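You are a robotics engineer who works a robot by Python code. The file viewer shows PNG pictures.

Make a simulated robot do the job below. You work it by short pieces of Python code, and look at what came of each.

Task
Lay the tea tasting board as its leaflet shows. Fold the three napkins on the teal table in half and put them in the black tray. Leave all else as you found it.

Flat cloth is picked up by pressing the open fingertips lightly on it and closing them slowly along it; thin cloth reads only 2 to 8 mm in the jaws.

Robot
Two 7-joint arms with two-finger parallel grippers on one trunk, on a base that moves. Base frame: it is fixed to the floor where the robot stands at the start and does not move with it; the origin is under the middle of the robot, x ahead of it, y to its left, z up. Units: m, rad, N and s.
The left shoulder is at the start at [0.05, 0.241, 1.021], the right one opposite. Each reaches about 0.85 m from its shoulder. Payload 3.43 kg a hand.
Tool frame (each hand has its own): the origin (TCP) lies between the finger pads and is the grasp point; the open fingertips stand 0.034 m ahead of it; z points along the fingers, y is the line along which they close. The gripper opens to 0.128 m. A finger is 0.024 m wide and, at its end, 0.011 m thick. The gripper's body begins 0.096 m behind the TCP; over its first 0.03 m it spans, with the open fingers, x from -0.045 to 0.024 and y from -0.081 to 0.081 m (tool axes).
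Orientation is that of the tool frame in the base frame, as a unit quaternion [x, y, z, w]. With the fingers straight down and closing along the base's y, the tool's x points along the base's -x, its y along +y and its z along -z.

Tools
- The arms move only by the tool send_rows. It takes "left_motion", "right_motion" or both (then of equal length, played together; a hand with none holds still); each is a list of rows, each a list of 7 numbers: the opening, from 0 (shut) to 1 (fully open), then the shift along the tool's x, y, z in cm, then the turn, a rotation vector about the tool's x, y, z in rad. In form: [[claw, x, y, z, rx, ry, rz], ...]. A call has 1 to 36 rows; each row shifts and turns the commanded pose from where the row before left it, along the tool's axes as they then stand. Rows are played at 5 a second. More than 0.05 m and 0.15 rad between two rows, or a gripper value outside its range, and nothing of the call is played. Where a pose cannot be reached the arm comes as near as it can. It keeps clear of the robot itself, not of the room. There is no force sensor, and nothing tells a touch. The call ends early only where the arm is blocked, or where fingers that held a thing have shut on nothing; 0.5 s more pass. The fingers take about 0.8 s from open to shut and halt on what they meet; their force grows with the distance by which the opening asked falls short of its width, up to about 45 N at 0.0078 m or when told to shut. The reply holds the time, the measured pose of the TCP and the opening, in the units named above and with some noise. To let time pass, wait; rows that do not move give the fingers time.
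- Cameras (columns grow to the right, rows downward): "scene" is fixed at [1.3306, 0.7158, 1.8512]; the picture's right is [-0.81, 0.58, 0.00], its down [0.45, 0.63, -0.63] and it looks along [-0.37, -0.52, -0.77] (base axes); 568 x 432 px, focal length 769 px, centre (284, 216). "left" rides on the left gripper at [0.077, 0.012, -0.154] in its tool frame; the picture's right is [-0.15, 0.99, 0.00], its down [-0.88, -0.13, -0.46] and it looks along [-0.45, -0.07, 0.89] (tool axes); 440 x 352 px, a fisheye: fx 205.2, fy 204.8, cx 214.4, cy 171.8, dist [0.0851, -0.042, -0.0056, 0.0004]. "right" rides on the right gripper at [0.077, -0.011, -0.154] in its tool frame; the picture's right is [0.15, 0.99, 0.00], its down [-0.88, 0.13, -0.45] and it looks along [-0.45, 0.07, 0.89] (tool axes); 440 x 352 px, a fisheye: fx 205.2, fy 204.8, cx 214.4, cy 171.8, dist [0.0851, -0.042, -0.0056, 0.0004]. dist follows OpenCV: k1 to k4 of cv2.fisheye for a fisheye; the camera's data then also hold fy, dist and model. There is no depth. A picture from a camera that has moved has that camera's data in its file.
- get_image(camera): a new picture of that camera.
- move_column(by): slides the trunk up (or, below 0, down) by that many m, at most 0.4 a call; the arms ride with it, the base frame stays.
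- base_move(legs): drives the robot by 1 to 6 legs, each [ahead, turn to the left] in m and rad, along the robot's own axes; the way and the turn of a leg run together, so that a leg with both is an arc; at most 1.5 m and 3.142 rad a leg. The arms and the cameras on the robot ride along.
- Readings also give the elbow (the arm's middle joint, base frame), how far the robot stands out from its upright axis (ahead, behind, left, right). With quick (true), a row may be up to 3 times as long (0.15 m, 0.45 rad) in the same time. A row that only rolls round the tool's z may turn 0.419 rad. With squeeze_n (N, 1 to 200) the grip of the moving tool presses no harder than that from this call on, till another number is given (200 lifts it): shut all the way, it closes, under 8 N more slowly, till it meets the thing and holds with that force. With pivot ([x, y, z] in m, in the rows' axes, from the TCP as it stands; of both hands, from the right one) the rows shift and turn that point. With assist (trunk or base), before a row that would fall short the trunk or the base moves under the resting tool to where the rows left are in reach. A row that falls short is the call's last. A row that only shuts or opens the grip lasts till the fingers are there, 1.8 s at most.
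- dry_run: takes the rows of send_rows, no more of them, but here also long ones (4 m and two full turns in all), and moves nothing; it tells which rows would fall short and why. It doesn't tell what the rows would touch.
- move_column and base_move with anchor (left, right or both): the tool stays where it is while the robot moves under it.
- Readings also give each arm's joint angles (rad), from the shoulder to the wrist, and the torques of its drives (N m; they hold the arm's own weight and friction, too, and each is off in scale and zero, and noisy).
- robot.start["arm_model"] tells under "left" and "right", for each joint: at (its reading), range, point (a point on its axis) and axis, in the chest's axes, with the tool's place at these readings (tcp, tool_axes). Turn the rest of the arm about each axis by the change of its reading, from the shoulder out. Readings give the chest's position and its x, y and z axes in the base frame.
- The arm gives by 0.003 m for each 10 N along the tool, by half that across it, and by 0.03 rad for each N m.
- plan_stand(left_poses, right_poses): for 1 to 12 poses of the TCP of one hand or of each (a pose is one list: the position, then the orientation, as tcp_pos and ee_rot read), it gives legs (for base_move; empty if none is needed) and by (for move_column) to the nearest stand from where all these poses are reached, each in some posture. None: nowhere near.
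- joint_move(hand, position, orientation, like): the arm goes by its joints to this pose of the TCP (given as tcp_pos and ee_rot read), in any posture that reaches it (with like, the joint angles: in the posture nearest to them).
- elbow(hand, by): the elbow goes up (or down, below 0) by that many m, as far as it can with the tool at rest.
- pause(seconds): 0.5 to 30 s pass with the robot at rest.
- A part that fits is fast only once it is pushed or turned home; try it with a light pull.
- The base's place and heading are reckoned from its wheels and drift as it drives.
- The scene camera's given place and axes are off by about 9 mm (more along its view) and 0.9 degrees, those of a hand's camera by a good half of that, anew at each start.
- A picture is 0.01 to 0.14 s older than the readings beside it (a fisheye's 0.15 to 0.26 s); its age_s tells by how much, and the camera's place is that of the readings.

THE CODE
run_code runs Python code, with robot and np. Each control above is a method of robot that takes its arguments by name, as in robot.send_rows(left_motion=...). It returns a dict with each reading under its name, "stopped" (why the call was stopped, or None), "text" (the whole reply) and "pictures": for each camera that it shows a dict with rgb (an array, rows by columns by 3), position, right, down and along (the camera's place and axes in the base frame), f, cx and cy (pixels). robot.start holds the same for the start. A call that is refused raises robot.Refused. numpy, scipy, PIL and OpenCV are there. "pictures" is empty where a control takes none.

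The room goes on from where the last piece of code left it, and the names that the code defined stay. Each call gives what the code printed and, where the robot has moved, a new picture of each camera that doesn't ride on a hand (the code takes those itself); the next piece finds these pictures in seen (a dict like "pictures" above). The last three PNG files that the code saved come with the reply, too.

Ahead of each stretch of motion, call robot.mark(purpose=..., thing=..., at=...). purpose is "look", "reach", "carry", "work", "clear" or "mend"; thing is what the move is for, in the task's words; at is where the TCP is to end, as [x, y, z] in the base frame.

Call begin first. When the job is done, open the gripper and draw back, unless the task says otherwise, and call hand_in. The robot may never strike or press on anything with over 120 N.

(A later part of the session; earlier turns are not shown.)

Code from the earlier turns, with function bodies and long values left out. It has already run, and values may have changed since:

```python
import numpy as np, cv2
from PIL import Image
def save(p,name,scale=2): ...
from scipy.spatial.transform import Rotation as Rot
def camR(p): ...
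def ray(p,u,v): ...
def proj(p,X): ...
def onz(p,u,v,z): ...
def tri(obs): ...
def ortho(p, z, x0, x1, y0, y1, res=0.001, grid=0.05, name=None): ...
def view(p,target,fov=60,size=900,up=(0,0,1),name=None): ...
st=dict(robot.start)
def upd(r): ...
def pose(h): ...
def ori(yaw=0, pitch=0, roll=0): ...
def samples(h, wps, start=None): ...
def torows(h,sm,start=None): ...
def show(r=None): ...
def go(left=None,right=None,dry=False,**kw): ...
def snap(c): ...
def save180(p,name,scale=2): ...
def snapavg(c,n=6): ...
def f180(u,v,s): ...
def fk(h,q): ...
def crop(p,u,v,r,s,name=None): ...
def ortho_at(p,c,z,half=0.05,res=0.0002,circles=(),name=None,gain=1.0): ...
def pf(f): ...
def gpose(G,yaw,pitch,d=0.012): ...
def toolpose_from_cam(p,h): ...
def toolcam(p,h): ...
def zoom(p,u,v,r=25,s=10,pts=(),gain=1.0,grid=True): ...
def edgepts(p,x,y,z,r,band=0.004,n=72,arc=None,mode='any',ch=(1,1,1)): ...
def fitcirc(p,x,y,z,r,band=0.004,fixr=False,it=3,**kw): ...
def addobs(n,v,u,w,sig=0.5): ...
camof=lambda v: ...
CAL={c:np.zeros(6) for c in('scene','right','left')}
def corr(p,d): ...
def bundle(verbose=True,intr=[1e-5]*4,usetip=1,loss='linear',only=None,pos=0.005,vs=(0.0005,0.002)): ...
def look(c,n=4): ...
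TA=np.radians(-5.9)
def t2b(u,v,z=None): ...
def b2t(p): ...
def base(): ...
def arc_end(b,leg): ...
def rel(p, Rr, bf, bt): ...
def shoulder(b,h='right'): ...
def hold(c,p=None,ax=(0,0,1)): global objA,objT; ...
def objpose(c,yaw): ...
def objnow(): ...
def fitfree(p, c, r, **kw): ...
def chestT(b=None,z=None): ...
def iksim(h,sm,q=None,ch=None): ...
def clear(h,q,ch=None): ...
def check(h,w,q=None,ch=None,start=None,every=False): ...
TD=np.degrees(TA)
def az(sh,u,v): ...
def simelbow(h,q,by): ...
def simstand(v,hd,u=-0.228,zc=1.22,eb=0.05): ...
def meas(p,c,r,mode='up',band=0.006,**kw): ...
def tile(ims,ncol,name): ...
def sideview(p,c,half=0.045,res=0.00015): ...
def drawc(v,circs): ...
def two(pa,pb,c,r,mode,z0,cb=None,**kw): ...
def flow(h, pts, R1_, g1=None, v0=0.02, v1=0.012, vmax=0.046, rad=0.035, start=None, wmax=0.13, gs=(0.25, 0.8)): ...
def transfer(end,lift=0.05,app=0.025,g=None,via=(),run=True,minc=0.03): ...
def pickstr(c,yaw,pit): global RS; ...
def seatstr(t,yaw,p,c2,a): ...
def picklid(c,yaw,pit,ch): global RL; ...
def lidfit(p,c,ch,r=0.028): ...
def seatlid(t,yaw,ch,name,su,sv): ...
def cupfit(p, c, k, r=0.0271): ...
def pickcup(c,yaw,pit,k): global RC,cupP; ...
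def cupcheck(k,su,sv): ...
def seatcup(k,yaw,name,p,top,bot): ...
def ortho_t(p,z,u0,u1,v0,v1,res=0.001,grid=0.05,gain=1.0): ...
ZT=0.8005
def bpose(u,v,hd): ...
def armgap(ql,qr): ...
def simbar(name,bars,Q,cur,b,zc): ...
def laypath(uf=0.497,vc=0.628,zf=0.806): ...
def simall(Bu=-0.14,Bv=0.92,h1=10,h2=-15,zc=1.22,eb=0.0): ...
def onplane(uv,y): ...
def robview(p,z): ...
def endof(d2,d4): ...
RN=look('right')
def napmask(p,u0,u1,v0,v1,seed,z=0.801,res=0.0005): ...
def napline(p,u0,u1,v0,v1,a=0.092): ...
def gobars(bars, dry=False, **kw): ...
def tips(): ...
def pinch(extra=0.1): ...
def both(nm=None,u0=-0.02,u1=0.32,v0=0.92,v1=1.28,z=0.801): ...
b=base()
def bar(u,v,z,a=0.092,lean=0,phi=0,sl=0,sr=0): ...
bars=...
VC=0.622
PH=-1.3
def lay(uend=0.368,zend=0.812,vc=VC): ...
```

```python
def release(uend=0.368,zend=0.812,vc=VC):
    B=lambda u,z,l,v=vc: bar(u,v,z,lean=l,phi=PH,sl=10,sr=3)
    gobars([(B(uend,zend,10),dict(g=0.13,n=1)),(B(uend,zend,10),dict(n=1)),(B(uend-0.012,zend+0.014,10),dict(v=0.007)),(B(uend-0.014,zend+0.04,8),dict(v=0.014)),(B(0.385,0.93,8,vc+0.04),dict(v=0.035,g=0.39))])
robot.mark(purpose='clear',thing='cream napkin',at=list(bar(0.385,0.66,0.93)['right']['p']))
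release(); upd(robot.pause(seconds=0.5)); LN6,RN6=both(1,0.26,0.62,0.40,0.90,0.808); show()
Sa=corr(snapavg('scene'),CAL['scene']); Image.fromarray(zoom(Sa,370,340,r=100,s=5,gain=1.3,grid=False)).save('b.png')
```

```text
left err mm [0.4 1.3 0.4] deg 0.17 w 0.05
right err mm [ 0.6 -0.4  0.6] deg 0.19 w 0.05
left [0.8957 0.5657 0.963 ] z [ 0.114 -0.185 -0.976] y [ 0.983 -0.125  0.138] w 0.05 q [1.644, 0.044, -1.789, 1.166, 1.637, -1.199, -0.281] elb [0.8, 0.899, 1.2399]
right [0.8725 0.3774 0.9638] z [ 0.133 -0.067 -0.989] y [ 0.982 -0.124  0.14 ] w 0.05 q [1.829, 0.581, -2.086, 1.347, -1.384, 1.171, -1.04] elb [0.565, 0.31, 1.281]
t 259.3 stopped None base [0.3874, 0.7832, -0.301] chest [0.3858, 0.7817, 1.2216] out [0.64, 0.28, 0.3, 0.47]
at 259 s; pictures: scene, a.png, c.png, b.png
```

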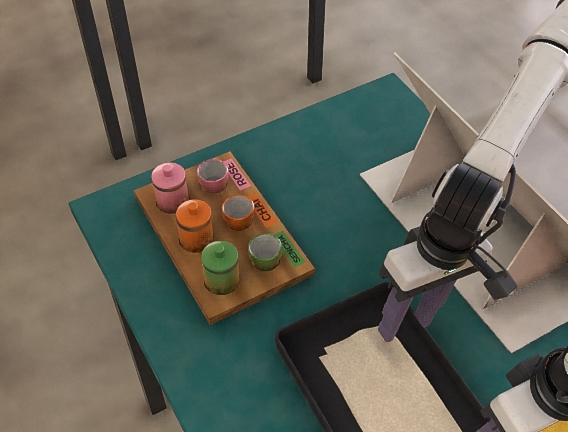

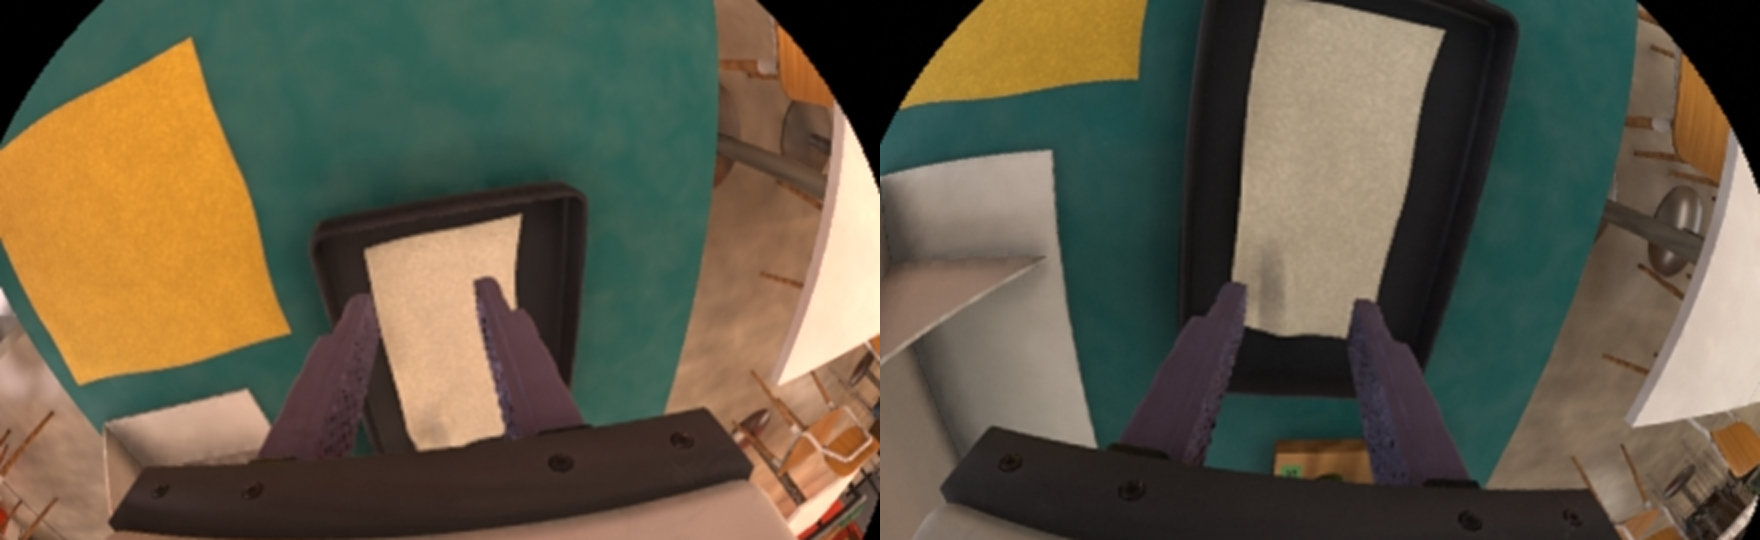

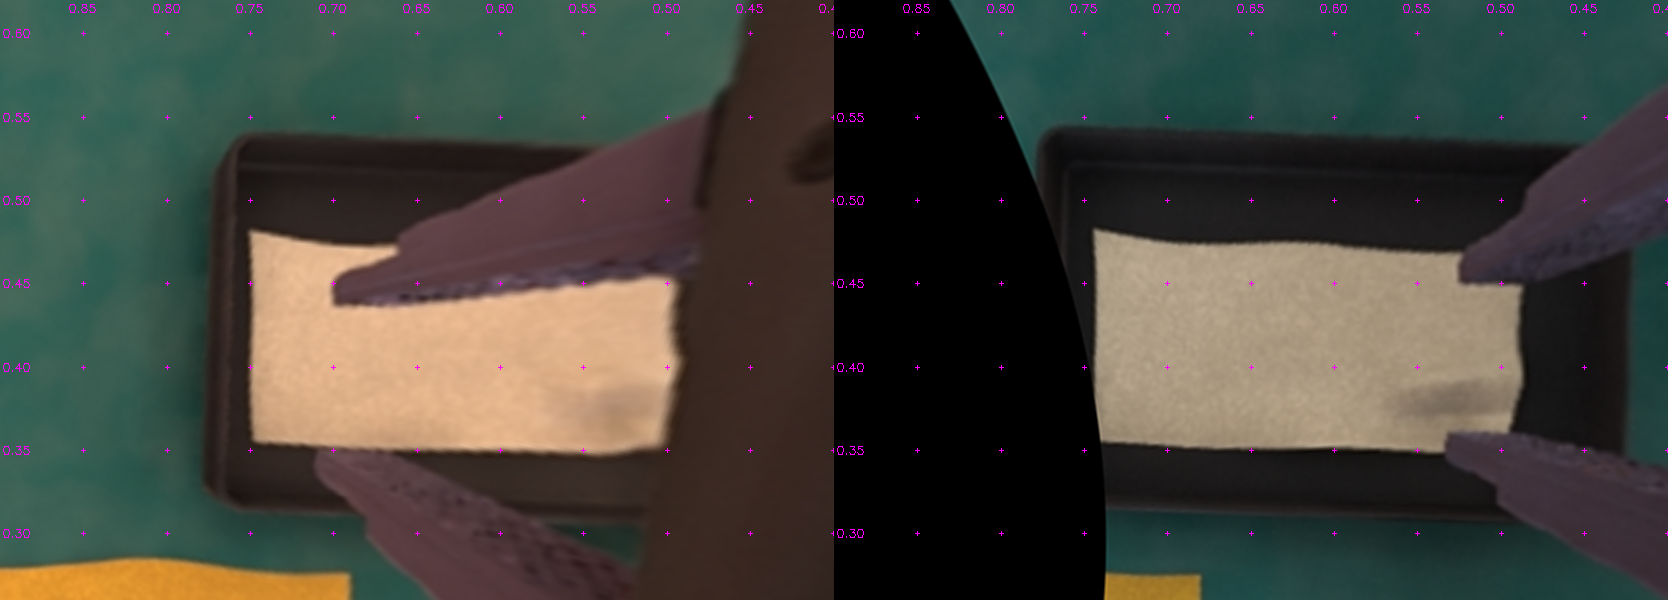

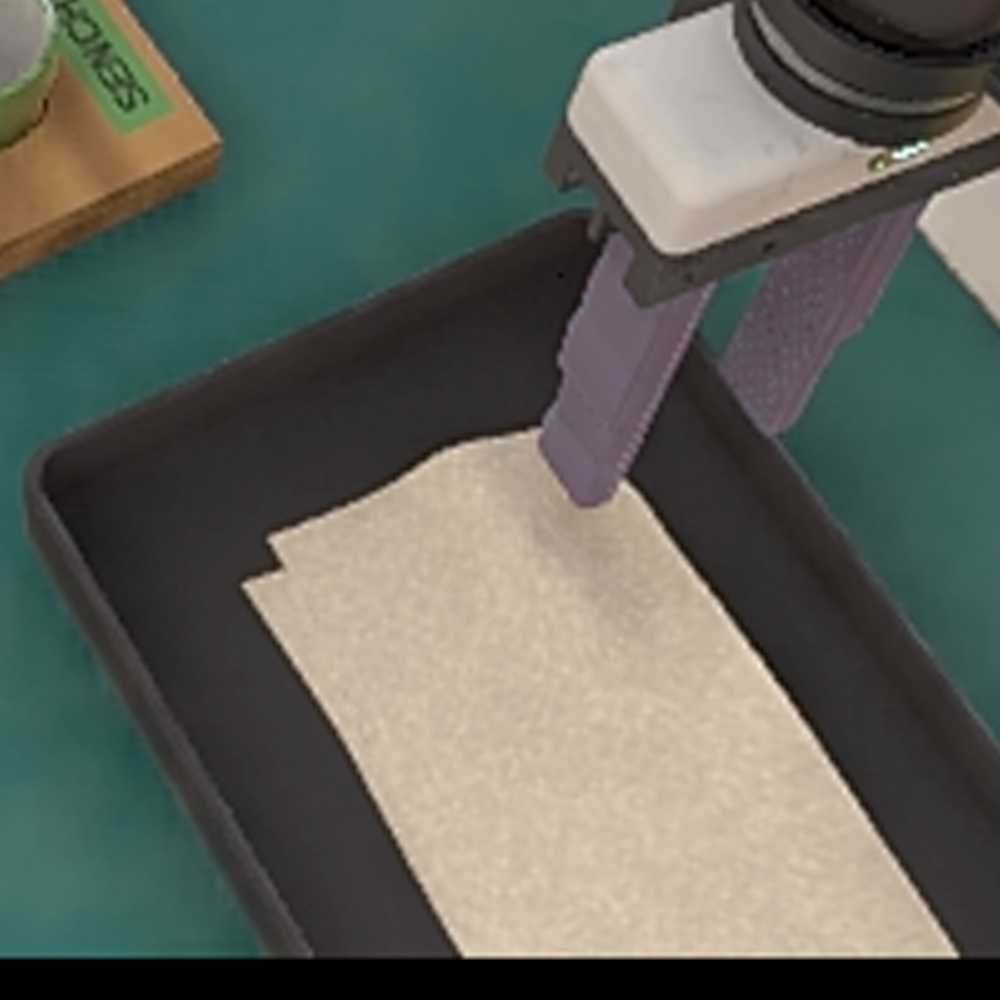

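```python
Image.fromarray(ortho_t(LN6,0.801,-0.03,0.33,0.58,0.98,res=0.0005)).save('a.png')
Image.fromarray(ortho_t(RN,0.801,-0.03,0.33,0.58,0.98,res=0.0005)).save('b.png')
NY=(0.153,0.811,-0.9)
bars=[(bar(0.33,0.80,0.92,lean=3,phi=NY[2],sl=3),dict(v=0.04)),(bar(0.18,NY[1],0.87,phi=NY[2]),dict(v=0.035)),(bar(NY[0],NY[1],0.82,phi=NY[2]),dict(v=0.02))]
gobars(bars+[(bar(NY[0],NY[1],0.80,phi=NY[2]),{})],dry=True)
for eb in(0.03,0.06):
    q=simelbow('right',st['right_joint angles'],eb); check('right',[B['right'] for B,o in bars]+[bar(NY[0],NY[1],0.80)['right']],q=q)
```

```text
left rows 13 maxerr 0.0001 min clear {'up': 0.468, 'fore': 0.232, 'wrist': 0.211, 'hand': 0.166} end q [ 1.52  0.27 -2.06  2.04  1.29 -1.15  0.45] elbow [0.814 0.969 1.198] min j4 1.31
right rows 13 maxerr 0.0001 min clear {'up': 0.149, 'fore': 0.026, 'wrist': 0.042, 'hand': 0.037} end q [ 1.71  0.53 -2.29  2.11 -1.82  0.96 -0.14] elbow [0.581 0.318 1.247] min j4 1.42
13 rows: every row is in reach
rows 11 maxerr 0.0001 min clear {'up': 0.193, 'fore': 0.036, 'wrist': 0.042, 'hand': 0.038} end q [ 1.9   0.34 -2.52  2.1  -1.72  0.7  -0.09] elbow [0.607 0.363 1.301] min j4 1.42
rows 11 maxerr 0.0002 min clear {'up': 0.201, 'fore': 0.038, 'wrist': 0.042, 'hand': 0.038} end q [ 1.93  0.29 -2.57  2.1  -1.7   0.64 -0.08] elbow [0.612 0.376 1.312] min j4 1.42
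at 259 s; pictures: scene, a.png, b.png
```

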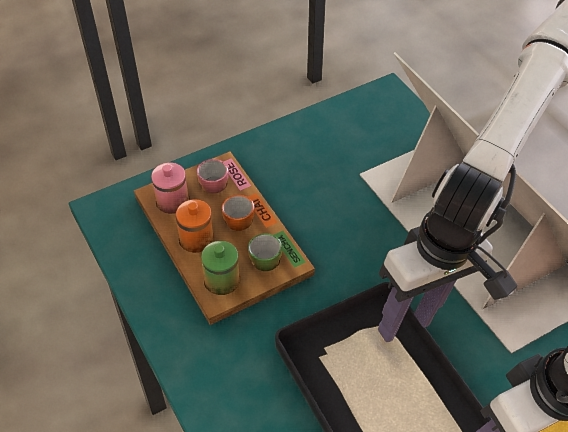

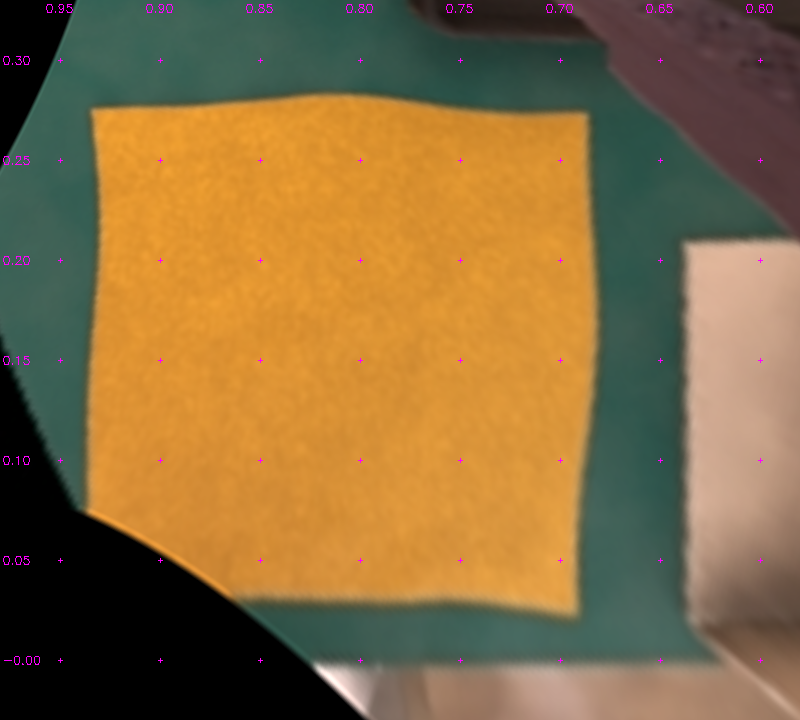

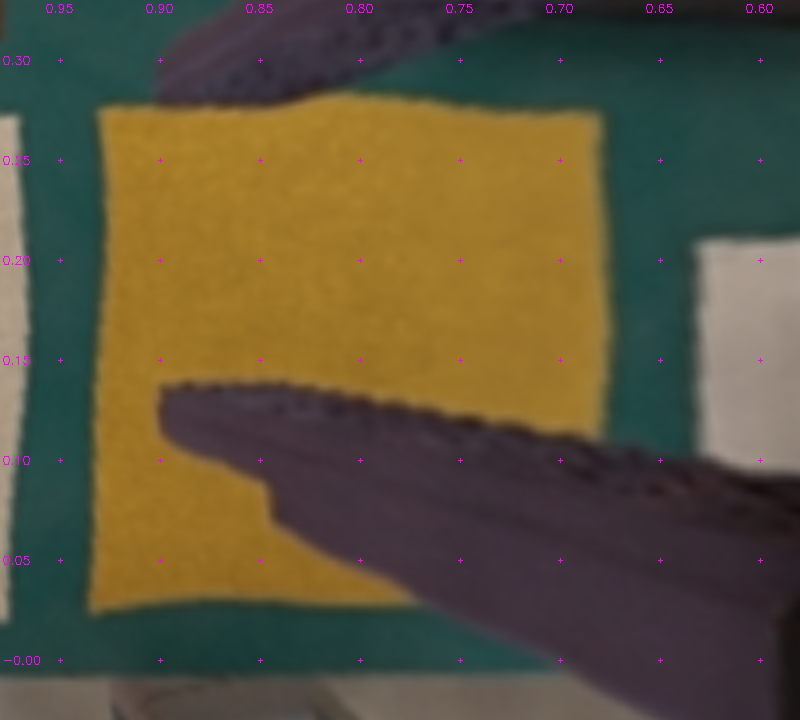

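```python
NY=(0.1515,0.814,-0.9)
bars=[(bar(0.33,0.81,0.92,lean=3,phi=NY[2],sl=3),dict(v=0.04)),(bar(0.18,NY[1]+0.006,0.87,phi=NY[2]),dict(v=0.035)),(bar(NY[0],NY[1],0.82,phi=NY[2]),dict(v=0.02))]
robot.mark(purpose='reach',thing='yellow napkin',at=list(bar(NY[0],NY[1],ZT)['right']['p']))
if 'every row' in gobars(bars,dry=True)['text']:
    gobars(bars); LN7,RN7=both(1,-0.03,0.33,0.58,0.98); show(); tips(); print(clear('right',st['right_joint angles'])[0])
```

```text
left rows 12 maxerr 0.0000 min clear {'up': 0.47, 'fore': 0.236, 'wrist': 0.213, 'hand': 0.168} end q [ 1.56  0.29 -2.03  2.08  1.32 -1.18  0.45] elbow [0.815 0.975 1.209] min j4 1.32
right rows 12 maxerr 0.0001 min clear {'up': 0.163, 'fore': 0.041, 'wrist': 0.045, 'hand': 0.045} end q [ 1.76  0.53 -2.27  2.14 -1.77  0.98 -0.14] elbow [0.578 0.318 1.261] min j4 1.42
12 rows: every row is in reach
left err mm [-0.4 -0.3 -1.6] deg 0.3 w 0.05
right err mm [-0.6  0.5 -0.1] deg 0.3 w 0.05
left [0.6818 0.7333 0.8526] z [ 0.004 -0.002 -1.   ] y [ 0.993 -0.116  0.004] w 0.05 q [1.569, 0.286, -2.039, 2.084, 1.323, -1.168, 0.464] elb [0.815, 0.973, 1.2111]
right [0.6601 0.551  0.8539] z [ 0.001 -0.001 -1.   ] y [ 0.993 -0.116  0.001] w 0.05 q [1.735, 0.553, -2.236, 2.149, -1.785, 1.016, -0.147] elb [0.575, 0.313, 1.252]
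t 262.6 stopped None base [0.3874, 0.7832, -0.301] chest [0.3858, 0.7817, 1.2201] out [0.41, 0.28, 0.38, 0.46]
left tip [0.1526 0.9057 0.8186] ydir z 0.0043 tq [9.84, 0.91, 6.02, 1.13, 0.1, 0.07, -0.02] w 0.05
right tip [0.1497 0.7222 0.8199] ydir z 0.0015 tq [16.12, 0.4, 3.77, 0.08, 0.15, -0.09, 0.16] w 0.05
{'up': np.float64(0.15611316470265768), 'fore': np.float64(0.040293351281314276), 'wrist': np.float64(0.045658764741559166), 'hand': np.float64(0.04567485693891711)}
at 263 s; pictures: scene, a.png, c.png
```

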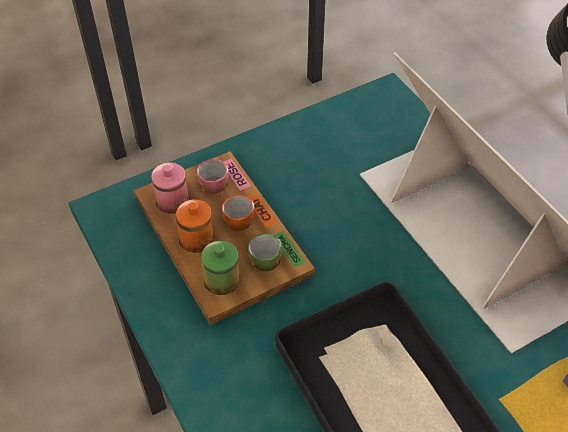

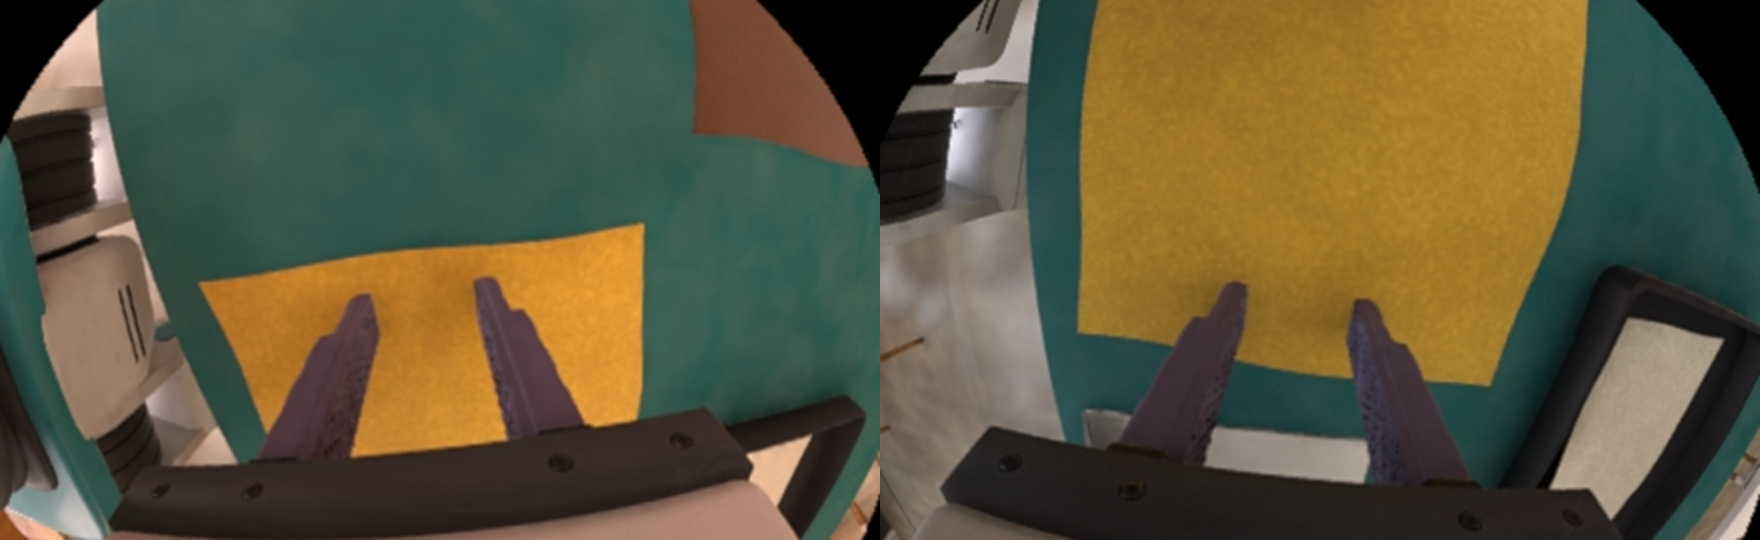

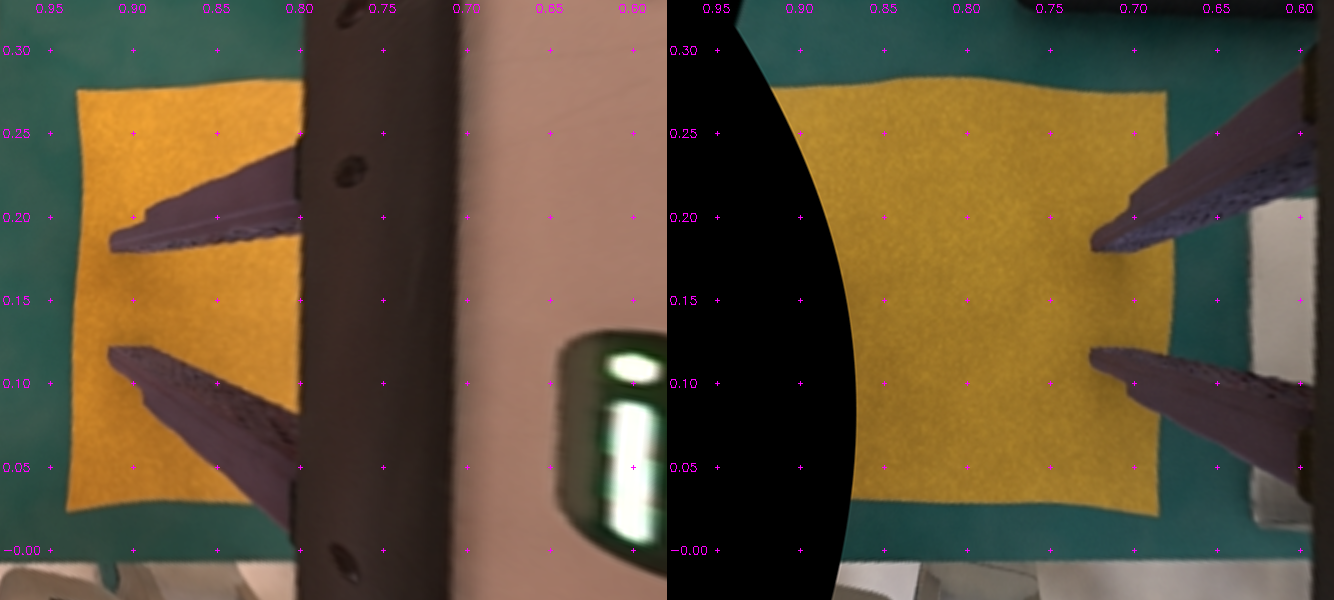

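```python
robot.mark(purpose='work',thing='yellow napkin',at=list(bar(0.2,0.82,0.95)['right']['p']))
gobars([(bar(NY[0],NY[1],0.807,phi=NY[2]),dict(v=0.007)),(bar(NY[0],NY[1],0.7997,phi=NY[2]),dict(v=0.003))]); T=tips()
if all(0.8003<T[h][2]<0.8025 for h in T):
    pinch(0.07); LN8,RN8=both(1,-0.03,0.33,0.58,0.98)
```

```text
left err mm [ 0.5 -1.   1.8] deg 0.3 w 0.0499
right err mm [ 0.5 -0.3  1.3] deg 0.45 w 0.05
left tip [0.1537 0.905  0.8015] ydir z 0.0043 tq [8.92, 0.09, 4.98, 1.1, 0.26, 0.14, -0.08] w 0.0499
right tip [0.1506 0.7217 0.801 ] ydir z 0.0002 tq [13.67, 0.64, 2.96, 0.28, 0.12, -0.24, 0.09] w 0.05
None
left tip [0.1529 0.9053 0.8013] ydir z 0.0000 tq [8.65, -0.31, 4.42, 0.81, -0.04, 0.16, 0.02] w 0.0021
right tip [0.15   0.7222 0.801 ] ydir z 0.0013 tq [13.56, 1.24, 2.33, 0.38, 0.18, 0.14, 0.14] w 0.002
at 270 s; pictures: scene, a.png, c.png
```

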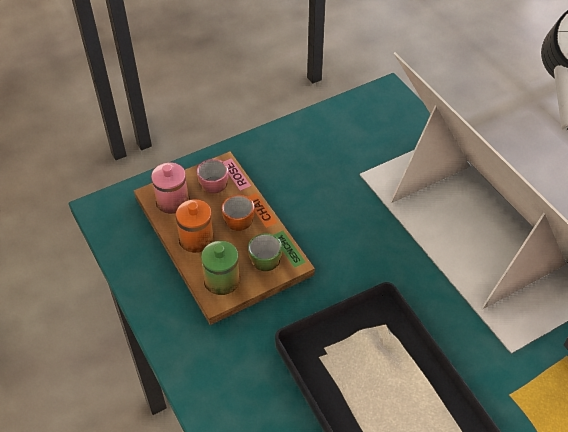

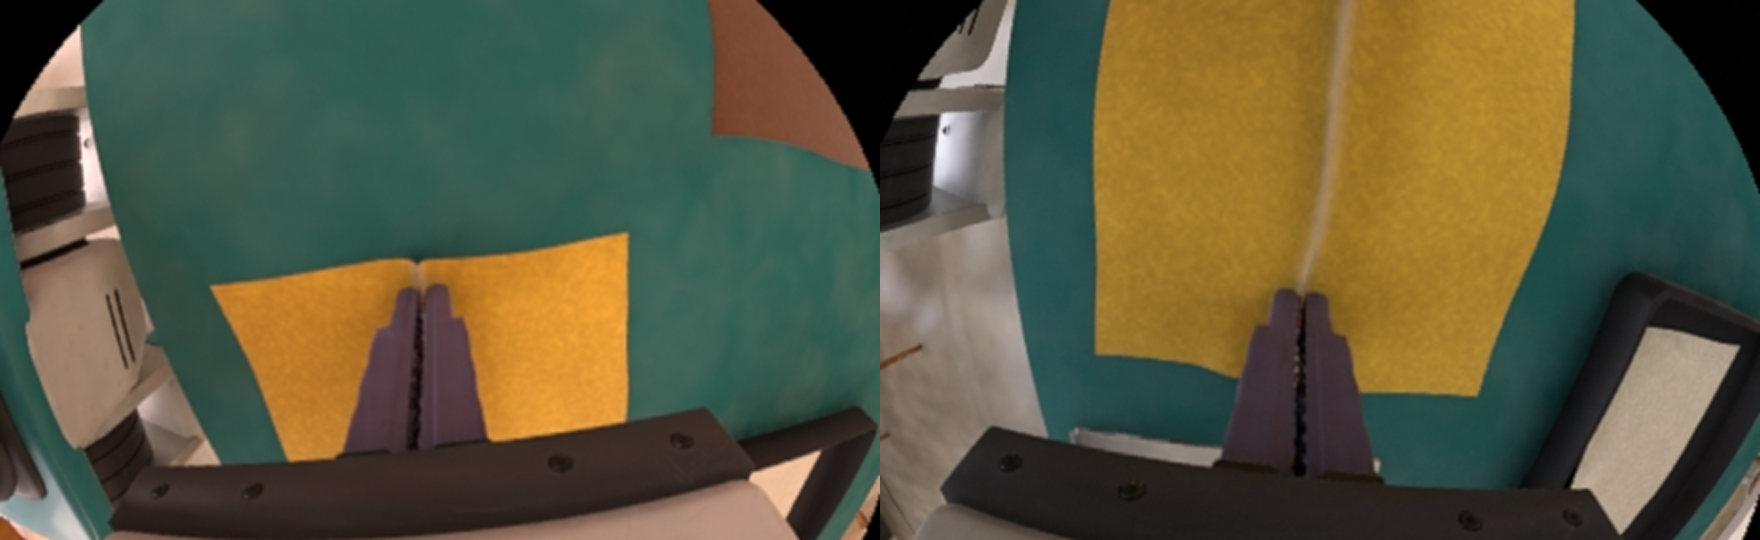

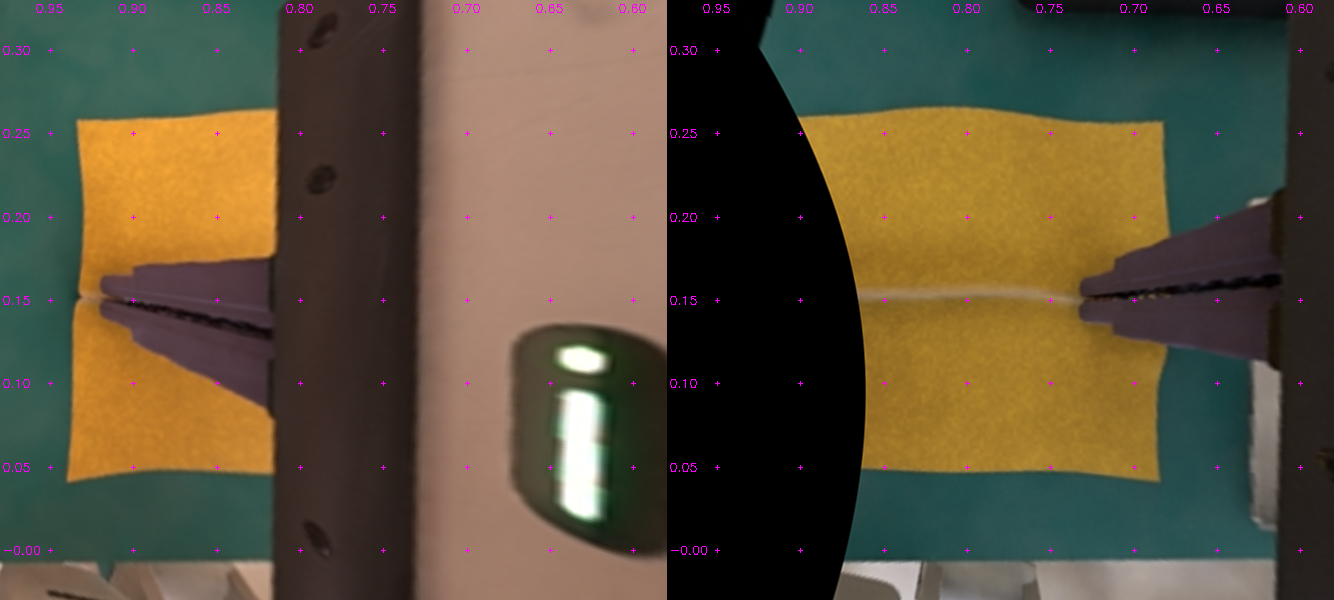

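```python
bars=[(bar(NY[0],NY[1],0.83,phi=NY[2]),dict(v=0.01)),(bar(NY[0]+0.012,NY[1]+0.006,0.92,phi=NY[2]),dict(v=0.018)),(bar(0.21,0.82,0.96,phi=NY[2]),dict(v=0.022))]
b2_=[(bar(0.33,0.80,0.965,lean=8,phi=PH,sl=3),dict(v=0.033)),(bar(0.46,0.68,0.962,lean=26,phi=PH,sl=9,sr=3),dict(v=0.033)),(bar(0.548,0.632,0.95,lean=42,phi=PH,sl=10,sr=3),dict(v=0.022))]
if 'every row' in gobars(bars+b2_,dry=True)['text']:
    gobars(bars)
    if min(st['left_grip_width'],st['right_grip_width'])>0.001:
        robot.mark(purpose='carry',thing='yellow napkin',at=list(bar(0.378,0.632,0.816,lean=10)['right']['p']))
        gobars(b2_); upd(robot.pause(seconds=0.5)); tips(); LN9,RN9=both()
        Sa=corr(snapavg('scene'),CAL['scene']); Image.fromarray(zoom(Sa,330,340,r=100,s=5,gain=1.3,grid=False)).save('b.png')
```

```text
left rows 27 maxerr 0.0001 min clear {'up': 0.385, 'fore': 0.218, 'wrist': 0.213, 'hand': 0.183} end q [ 1.61 -0.13 -1.95  0.87  1.14 -0.91 -0.17] elbow [0.779 0.851 1.221] min j4 0.87
right rows 27 maxerr 0.0001 min clear {'up': 0.14, 'fore': 0.032, 'wrist': 0.045, 'hand': 0.045} end q [ 1.68  0.56 -2.01  1.18 -1.84  0.65 -0.86] elbow [0.575 0.313 1.236] min j4 1.18
27 rows: every row is in reach
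left err mm [ 0.7 -0.1 -1.9] deg 0.43 w 0.002
right err mm [ 0.7  1.  -2.1] deg 0.47 w 0.002
left err mm [ 0.7 -0.2  0.2] deg 0.29 w 0.0021
right err mm [ 1.  -0.1 -1.4] deg 0.45 w 0.0019
left tip [0.5506 0.7238 0.9503] ydir z 0.6675 tq [14.17, 2.54, 3.86, -3.42, -0.72, -0.39, -0.01] w 0.0021
right tip [0.5471 0.5403 0.9487] ydir z 0.6693 tq [23.14, 1.88, 4.16, -4.47, -0.44, -0.1, 0.16] w 0.0019
at 279 s; pictures: scene, a.png, b.png
```

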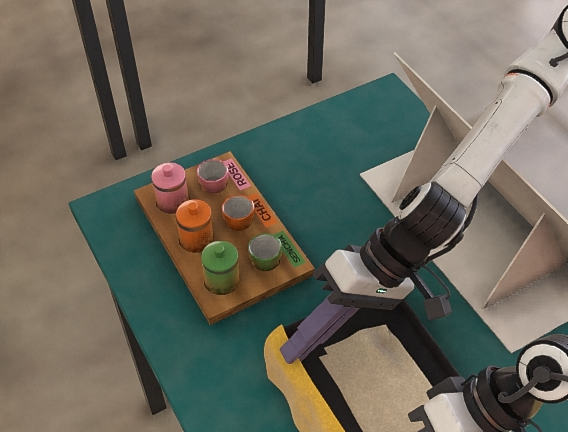

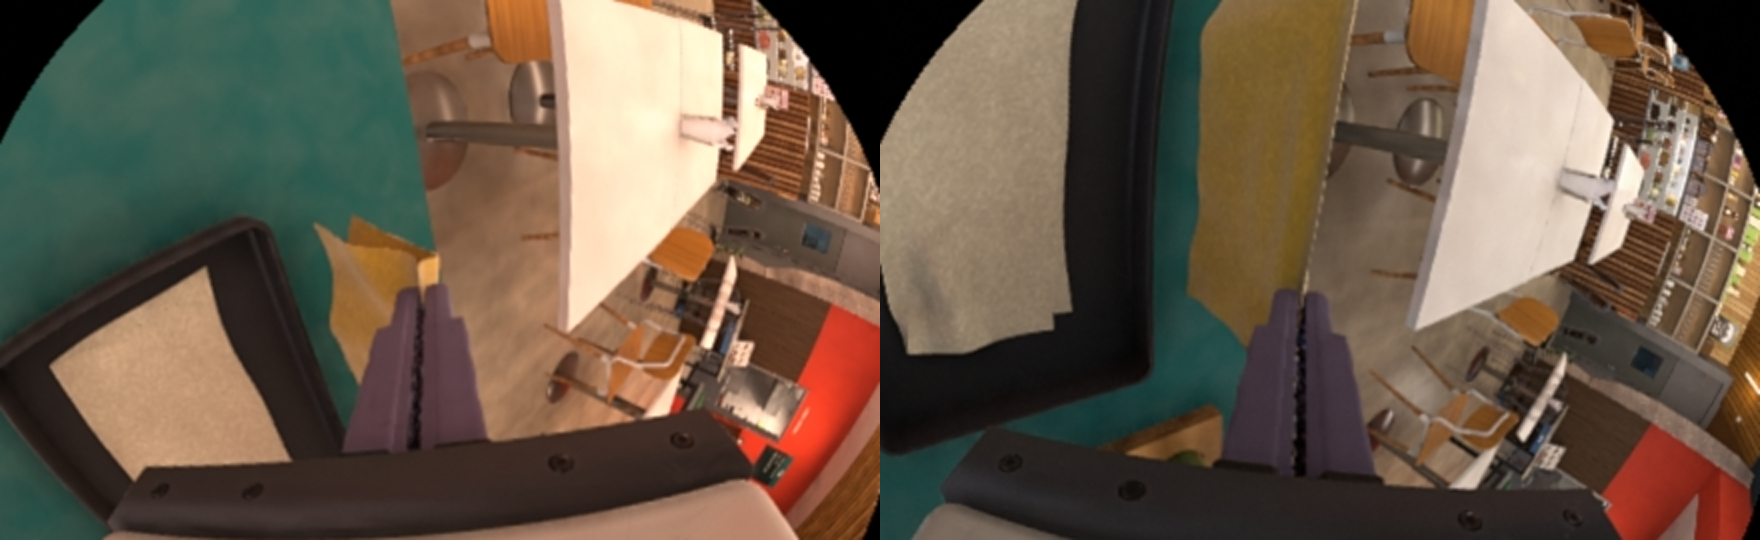

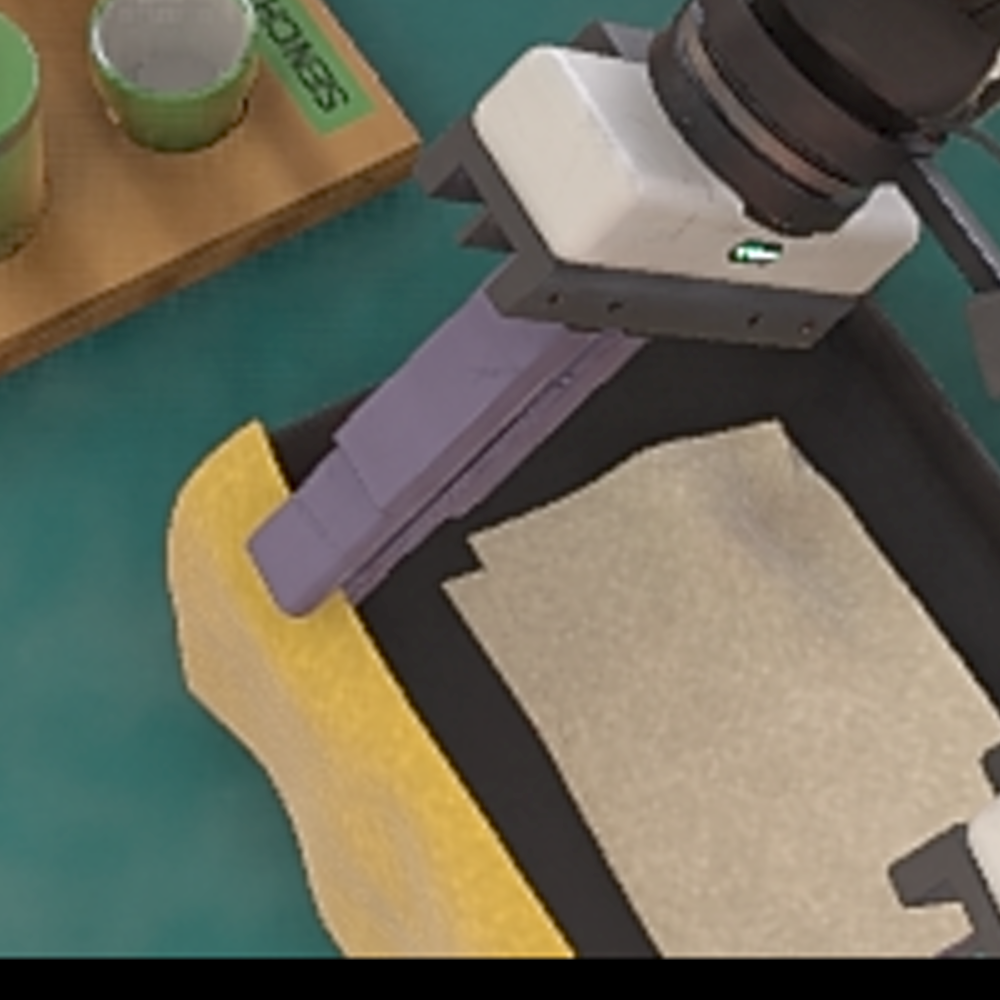

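```python
def lay(uend,zend,vc):
    pts=[(0.548,0.914,42,0.014),(0.50,0.90,34,0.014),(0.46,0.879,27,0.014),(0.422,0.852,19,0.014),(uend+0.018,zend+0.014,13,0.012),(uend,zend,10,0.008)]
    return [(bar(u,vc,z,lean=l,phi=PH,sl=10,sr=3),dict(v=s)) for u,z,l,s in pts]
w=lay(0.377,0.818,0.632)
if 'every row' in gobars(w,dry=True)['text']:
    gobars(w); upd(robot.pause(seconds=0.5)); tips(); LN10,RN10=both(1,0.26,0.62,0.40,0.90,0.812)
    Sa=corr(snapavg('scene'),CAL['scene']); Image.fromarray(zoom(Sa,370,340,r=100,s=5,gain=1.3,grid=False)).save('b.png')
```

```text
left rows 20 maxerr 0.0000 min clear {'up': 0.371, 'fore': 0.172, 'wrist': 0.167, 'hand': 0.14} end q [ 1.41 -0.09 -1.84  0.98  1.45 -1.06 -0.26] elbow [0.78  0.861 1.168] min j4 0.82
right rows 20 maxerr 0.0001 min clear {'up': 0.125, 'fore': 0.048, 'wrist': 0.109, 'hand': 0.071} end q [ 1.59  0.63 -2.08  1.31 -1.56  0.97 -1.03] elbow [0.56  0.298 1.217] min j4 1.13
20 rows: every row is in reach
left err mm [ 0.4  0.4 -1. ] deg 0.18 w 0.002
right err mm [0.3 0.5 0.4] deg 0.47 w 0.002
left tip [0.3792 0.7244 0.8168] ydir z 0.1721 tq [12.82, 0.36, 4.65, -0.76, -0.22, -0.36, -0.01] w 0.002
right tip [0.3754 0.5407 0.8181] ydir z 0.1780 tq [21.09, 1.5, 3.66, -3.47, -0.39, 0.35, 0.17] w 0.002
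at 284 s; pictures: scene, a.png, c.png, b.png
```

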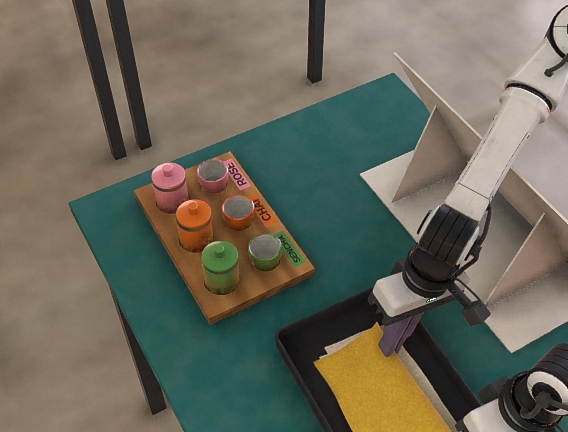

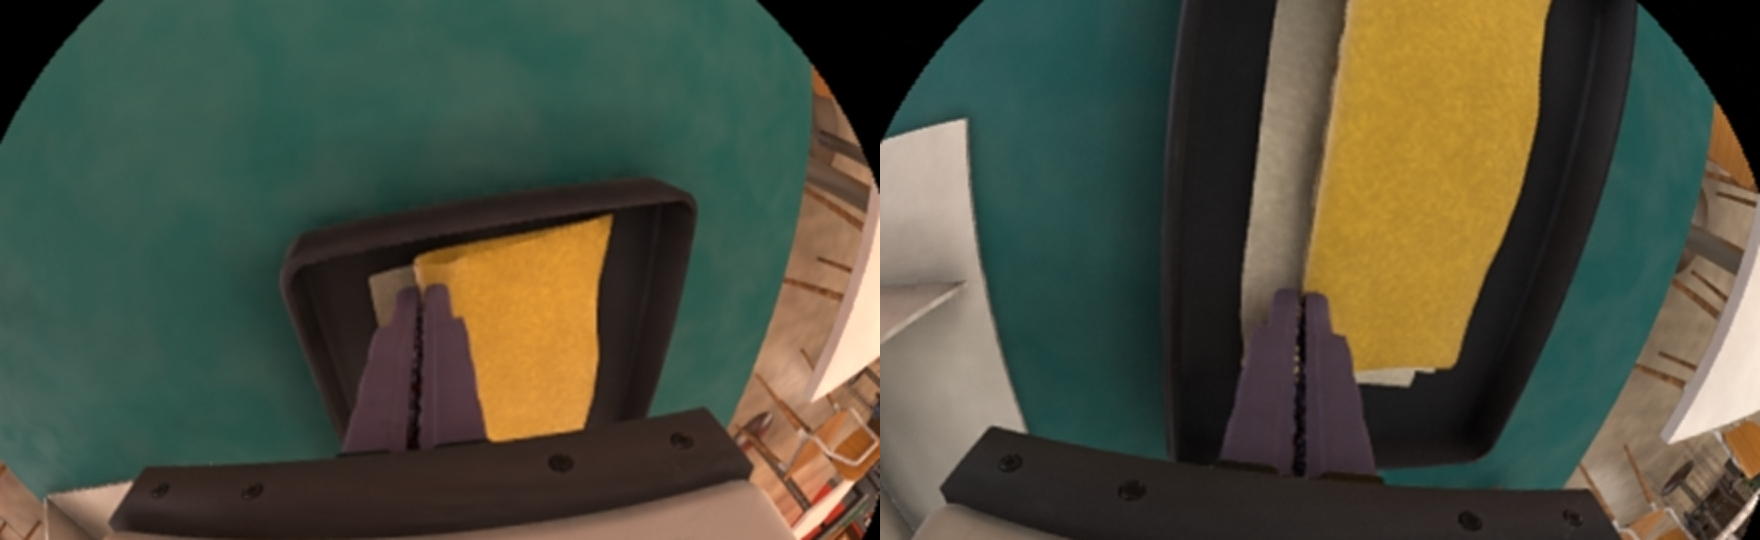

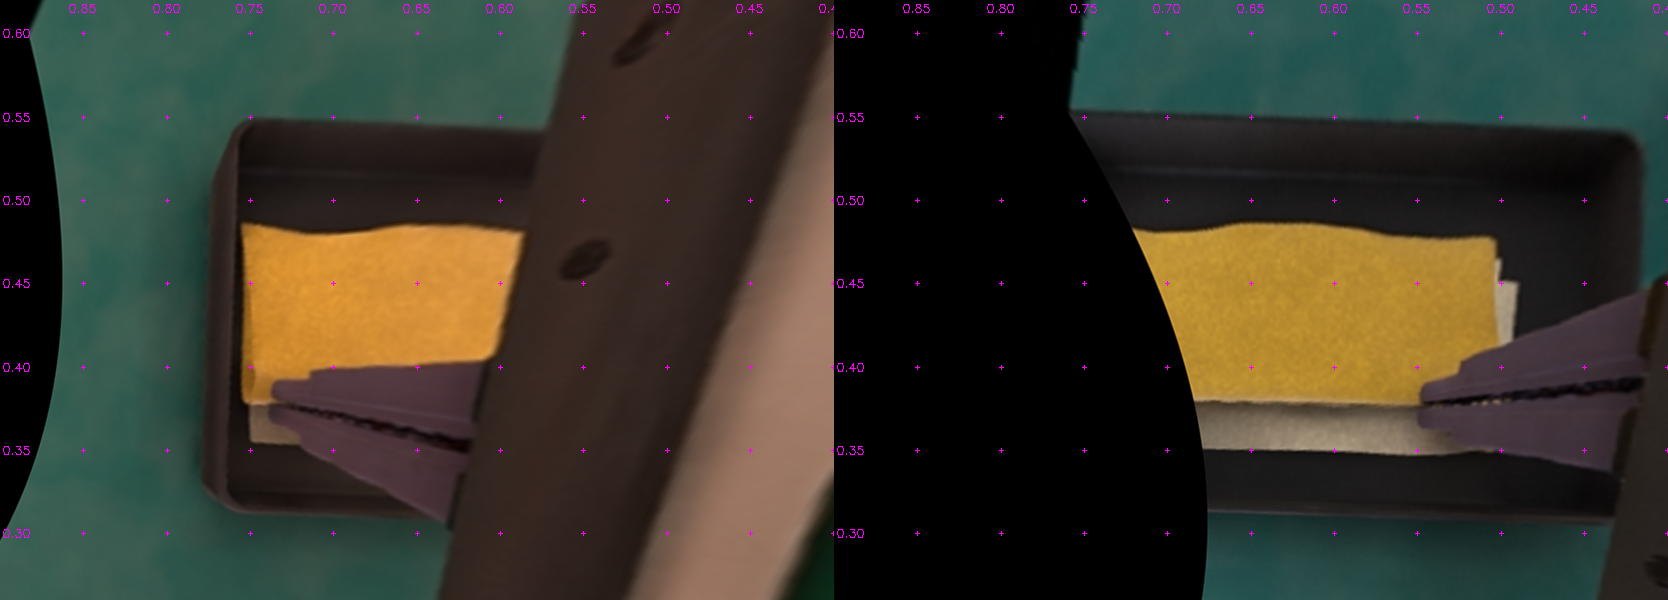

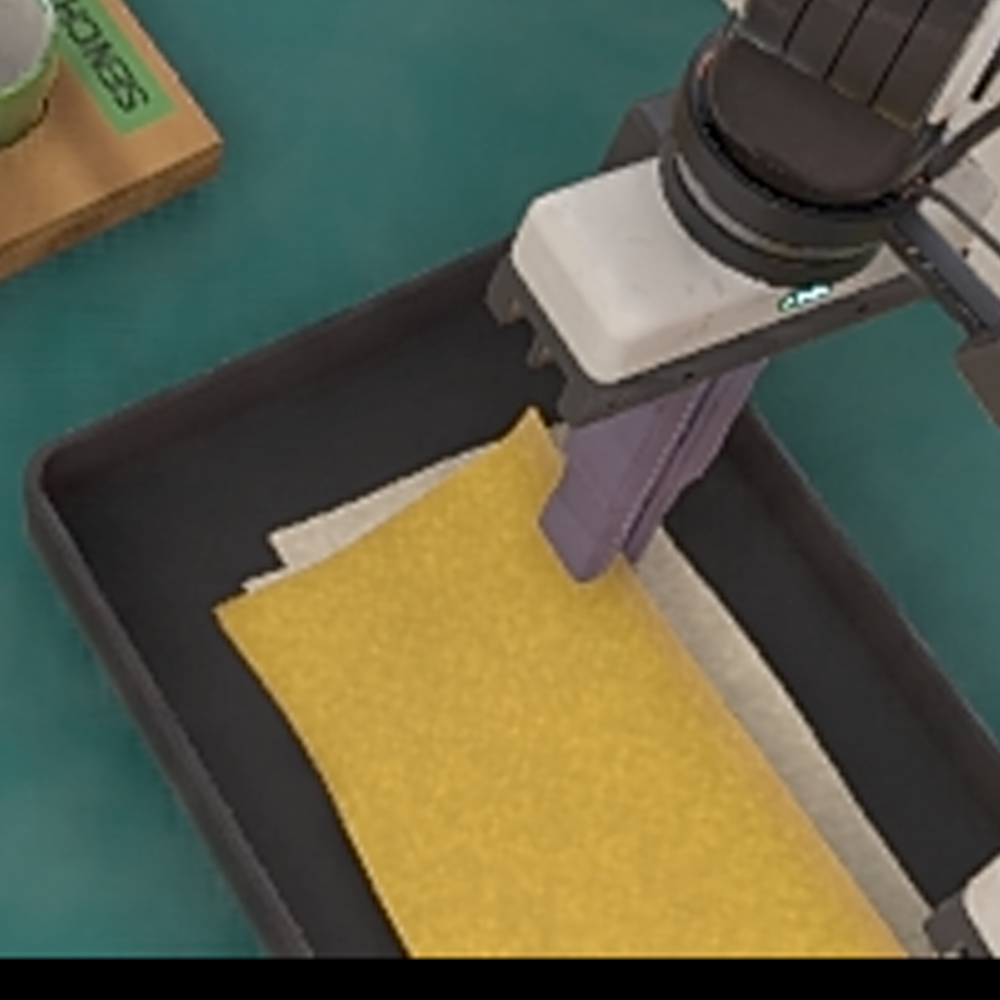

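```python
robot.mark(purpose='clear',thing='yellow napkin',at=list(bar(0.385,0.67,0.93)['right']['p']))
release(0.377,0.818,0.632); LN11,RN11=both(1,0.26,0.62,0.40,0.90,0.812)
Sa=corr(snapavg('scene'),CAL['scene']); Image.fromarray(zoom(Sa,370,340,r=100,s=5,gain=1.3,grid=False)).save('b.png')
NB=(0.4400,1.0965,-0.9)
c=np.array(st['chest position']); hd0=base()[2]
for hd in(8,10,12):
    bq=np.r_[c[:2],TA+np.radians(hd)]; b0=np.r_[c[:2],hd0]
    Q={h:st[h+'_joint angles'] for h in('left','right')}; cur={h:rel(*pose(h),b0,bq) for h in Q}
    print(hd,[np.round(b2t(cur[h][0]),3) for h in cur])
    simbar('brown',[bar(NB[0],NB[1],0.86,phi=NB[2]),bar(NB[0],NB[1],0.799,phi=NB[2])],Q,cur,bq,c[2])
```

```text
left err mm [-0.4  0.5  0.6] deg 0.38 w 0.0494
right err mm [-0.1  0.6  0.2] deg 0.19 w 0.0503
8 [array([0.403, 0.954]), array([0.461, 0.775])]
brown left rows 9 maxerr 0.0001 min clear {'up': 0.561, 'fore': 0.404, 'wrist': 0.381, 'hand': 0.335} end q [ 1.38  0.2  -1.79  0.63  1.67 -1.27 -1.29] elbow [0.726 1.078 1.157] min j4 0.63
brown right rows 9 maxerr 0.0001 min clear {'up': 0.13, 'fore': 0.157, 'wrist': 0.275, 'hand': 0.226} end q [ 1.33 -0.33 -1.96  0.17 -1.3   1.3  -0.91] elbow [0.718 0.67  1.145] min j4 0.17
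   gap 0.037
10 [array([0.402, 0.973]), array([0.466, 0.796])]
brown left rows 8 maxerr 0.0001 min clear {'up': 0.553, 'fore': 0.421, 'wrist': 0.399, 'hand': 0.353} end q [ 1.36  0.1  -1.78  0.5   1.67 -1.28 -1.36] elbow [0.72  1.06  1.153] min j4 0.50
brown right rows 8 maxerr 0.0001 min clear {'up': 0.132, 'fore': 0.163, 'wrist': 0.292, 'hand': 0.242} end q [ 1.39 -0.17 -1.97  0.46 -1.31  1.25 -0.76] elbow [0.744 0.635 1.159] min j4 0.46
   gap 0.037
12 [array([0.399, 0.992]), array([0.47 , 0.818])]
brown left rows 8 maxerr 0.0001 min clear {'up': 0.529, 'fore': 0.433, 'wrist': 0.412, 'hand': 0.365} end q [ 1.34 -0.03 -1.76  0.3   1.68 -1.3  -1.46] elbow [0.712 1.031 1.148] min j4 0.30
brown right rows 8 maxerr 0.0001 min clear {'up': 0.133, 'fore': 0.168, 'wrist': 0.305, 'hand': 0.255} end q [ 1.42 -0.07 -1.98  0.6  -1.32  1.22 -0.69] elbow [0.758 0.62  1.167] min j4 0.60
   gap 0.037
at 287 s; pictures: scene, a.png, c.png, b.png
```

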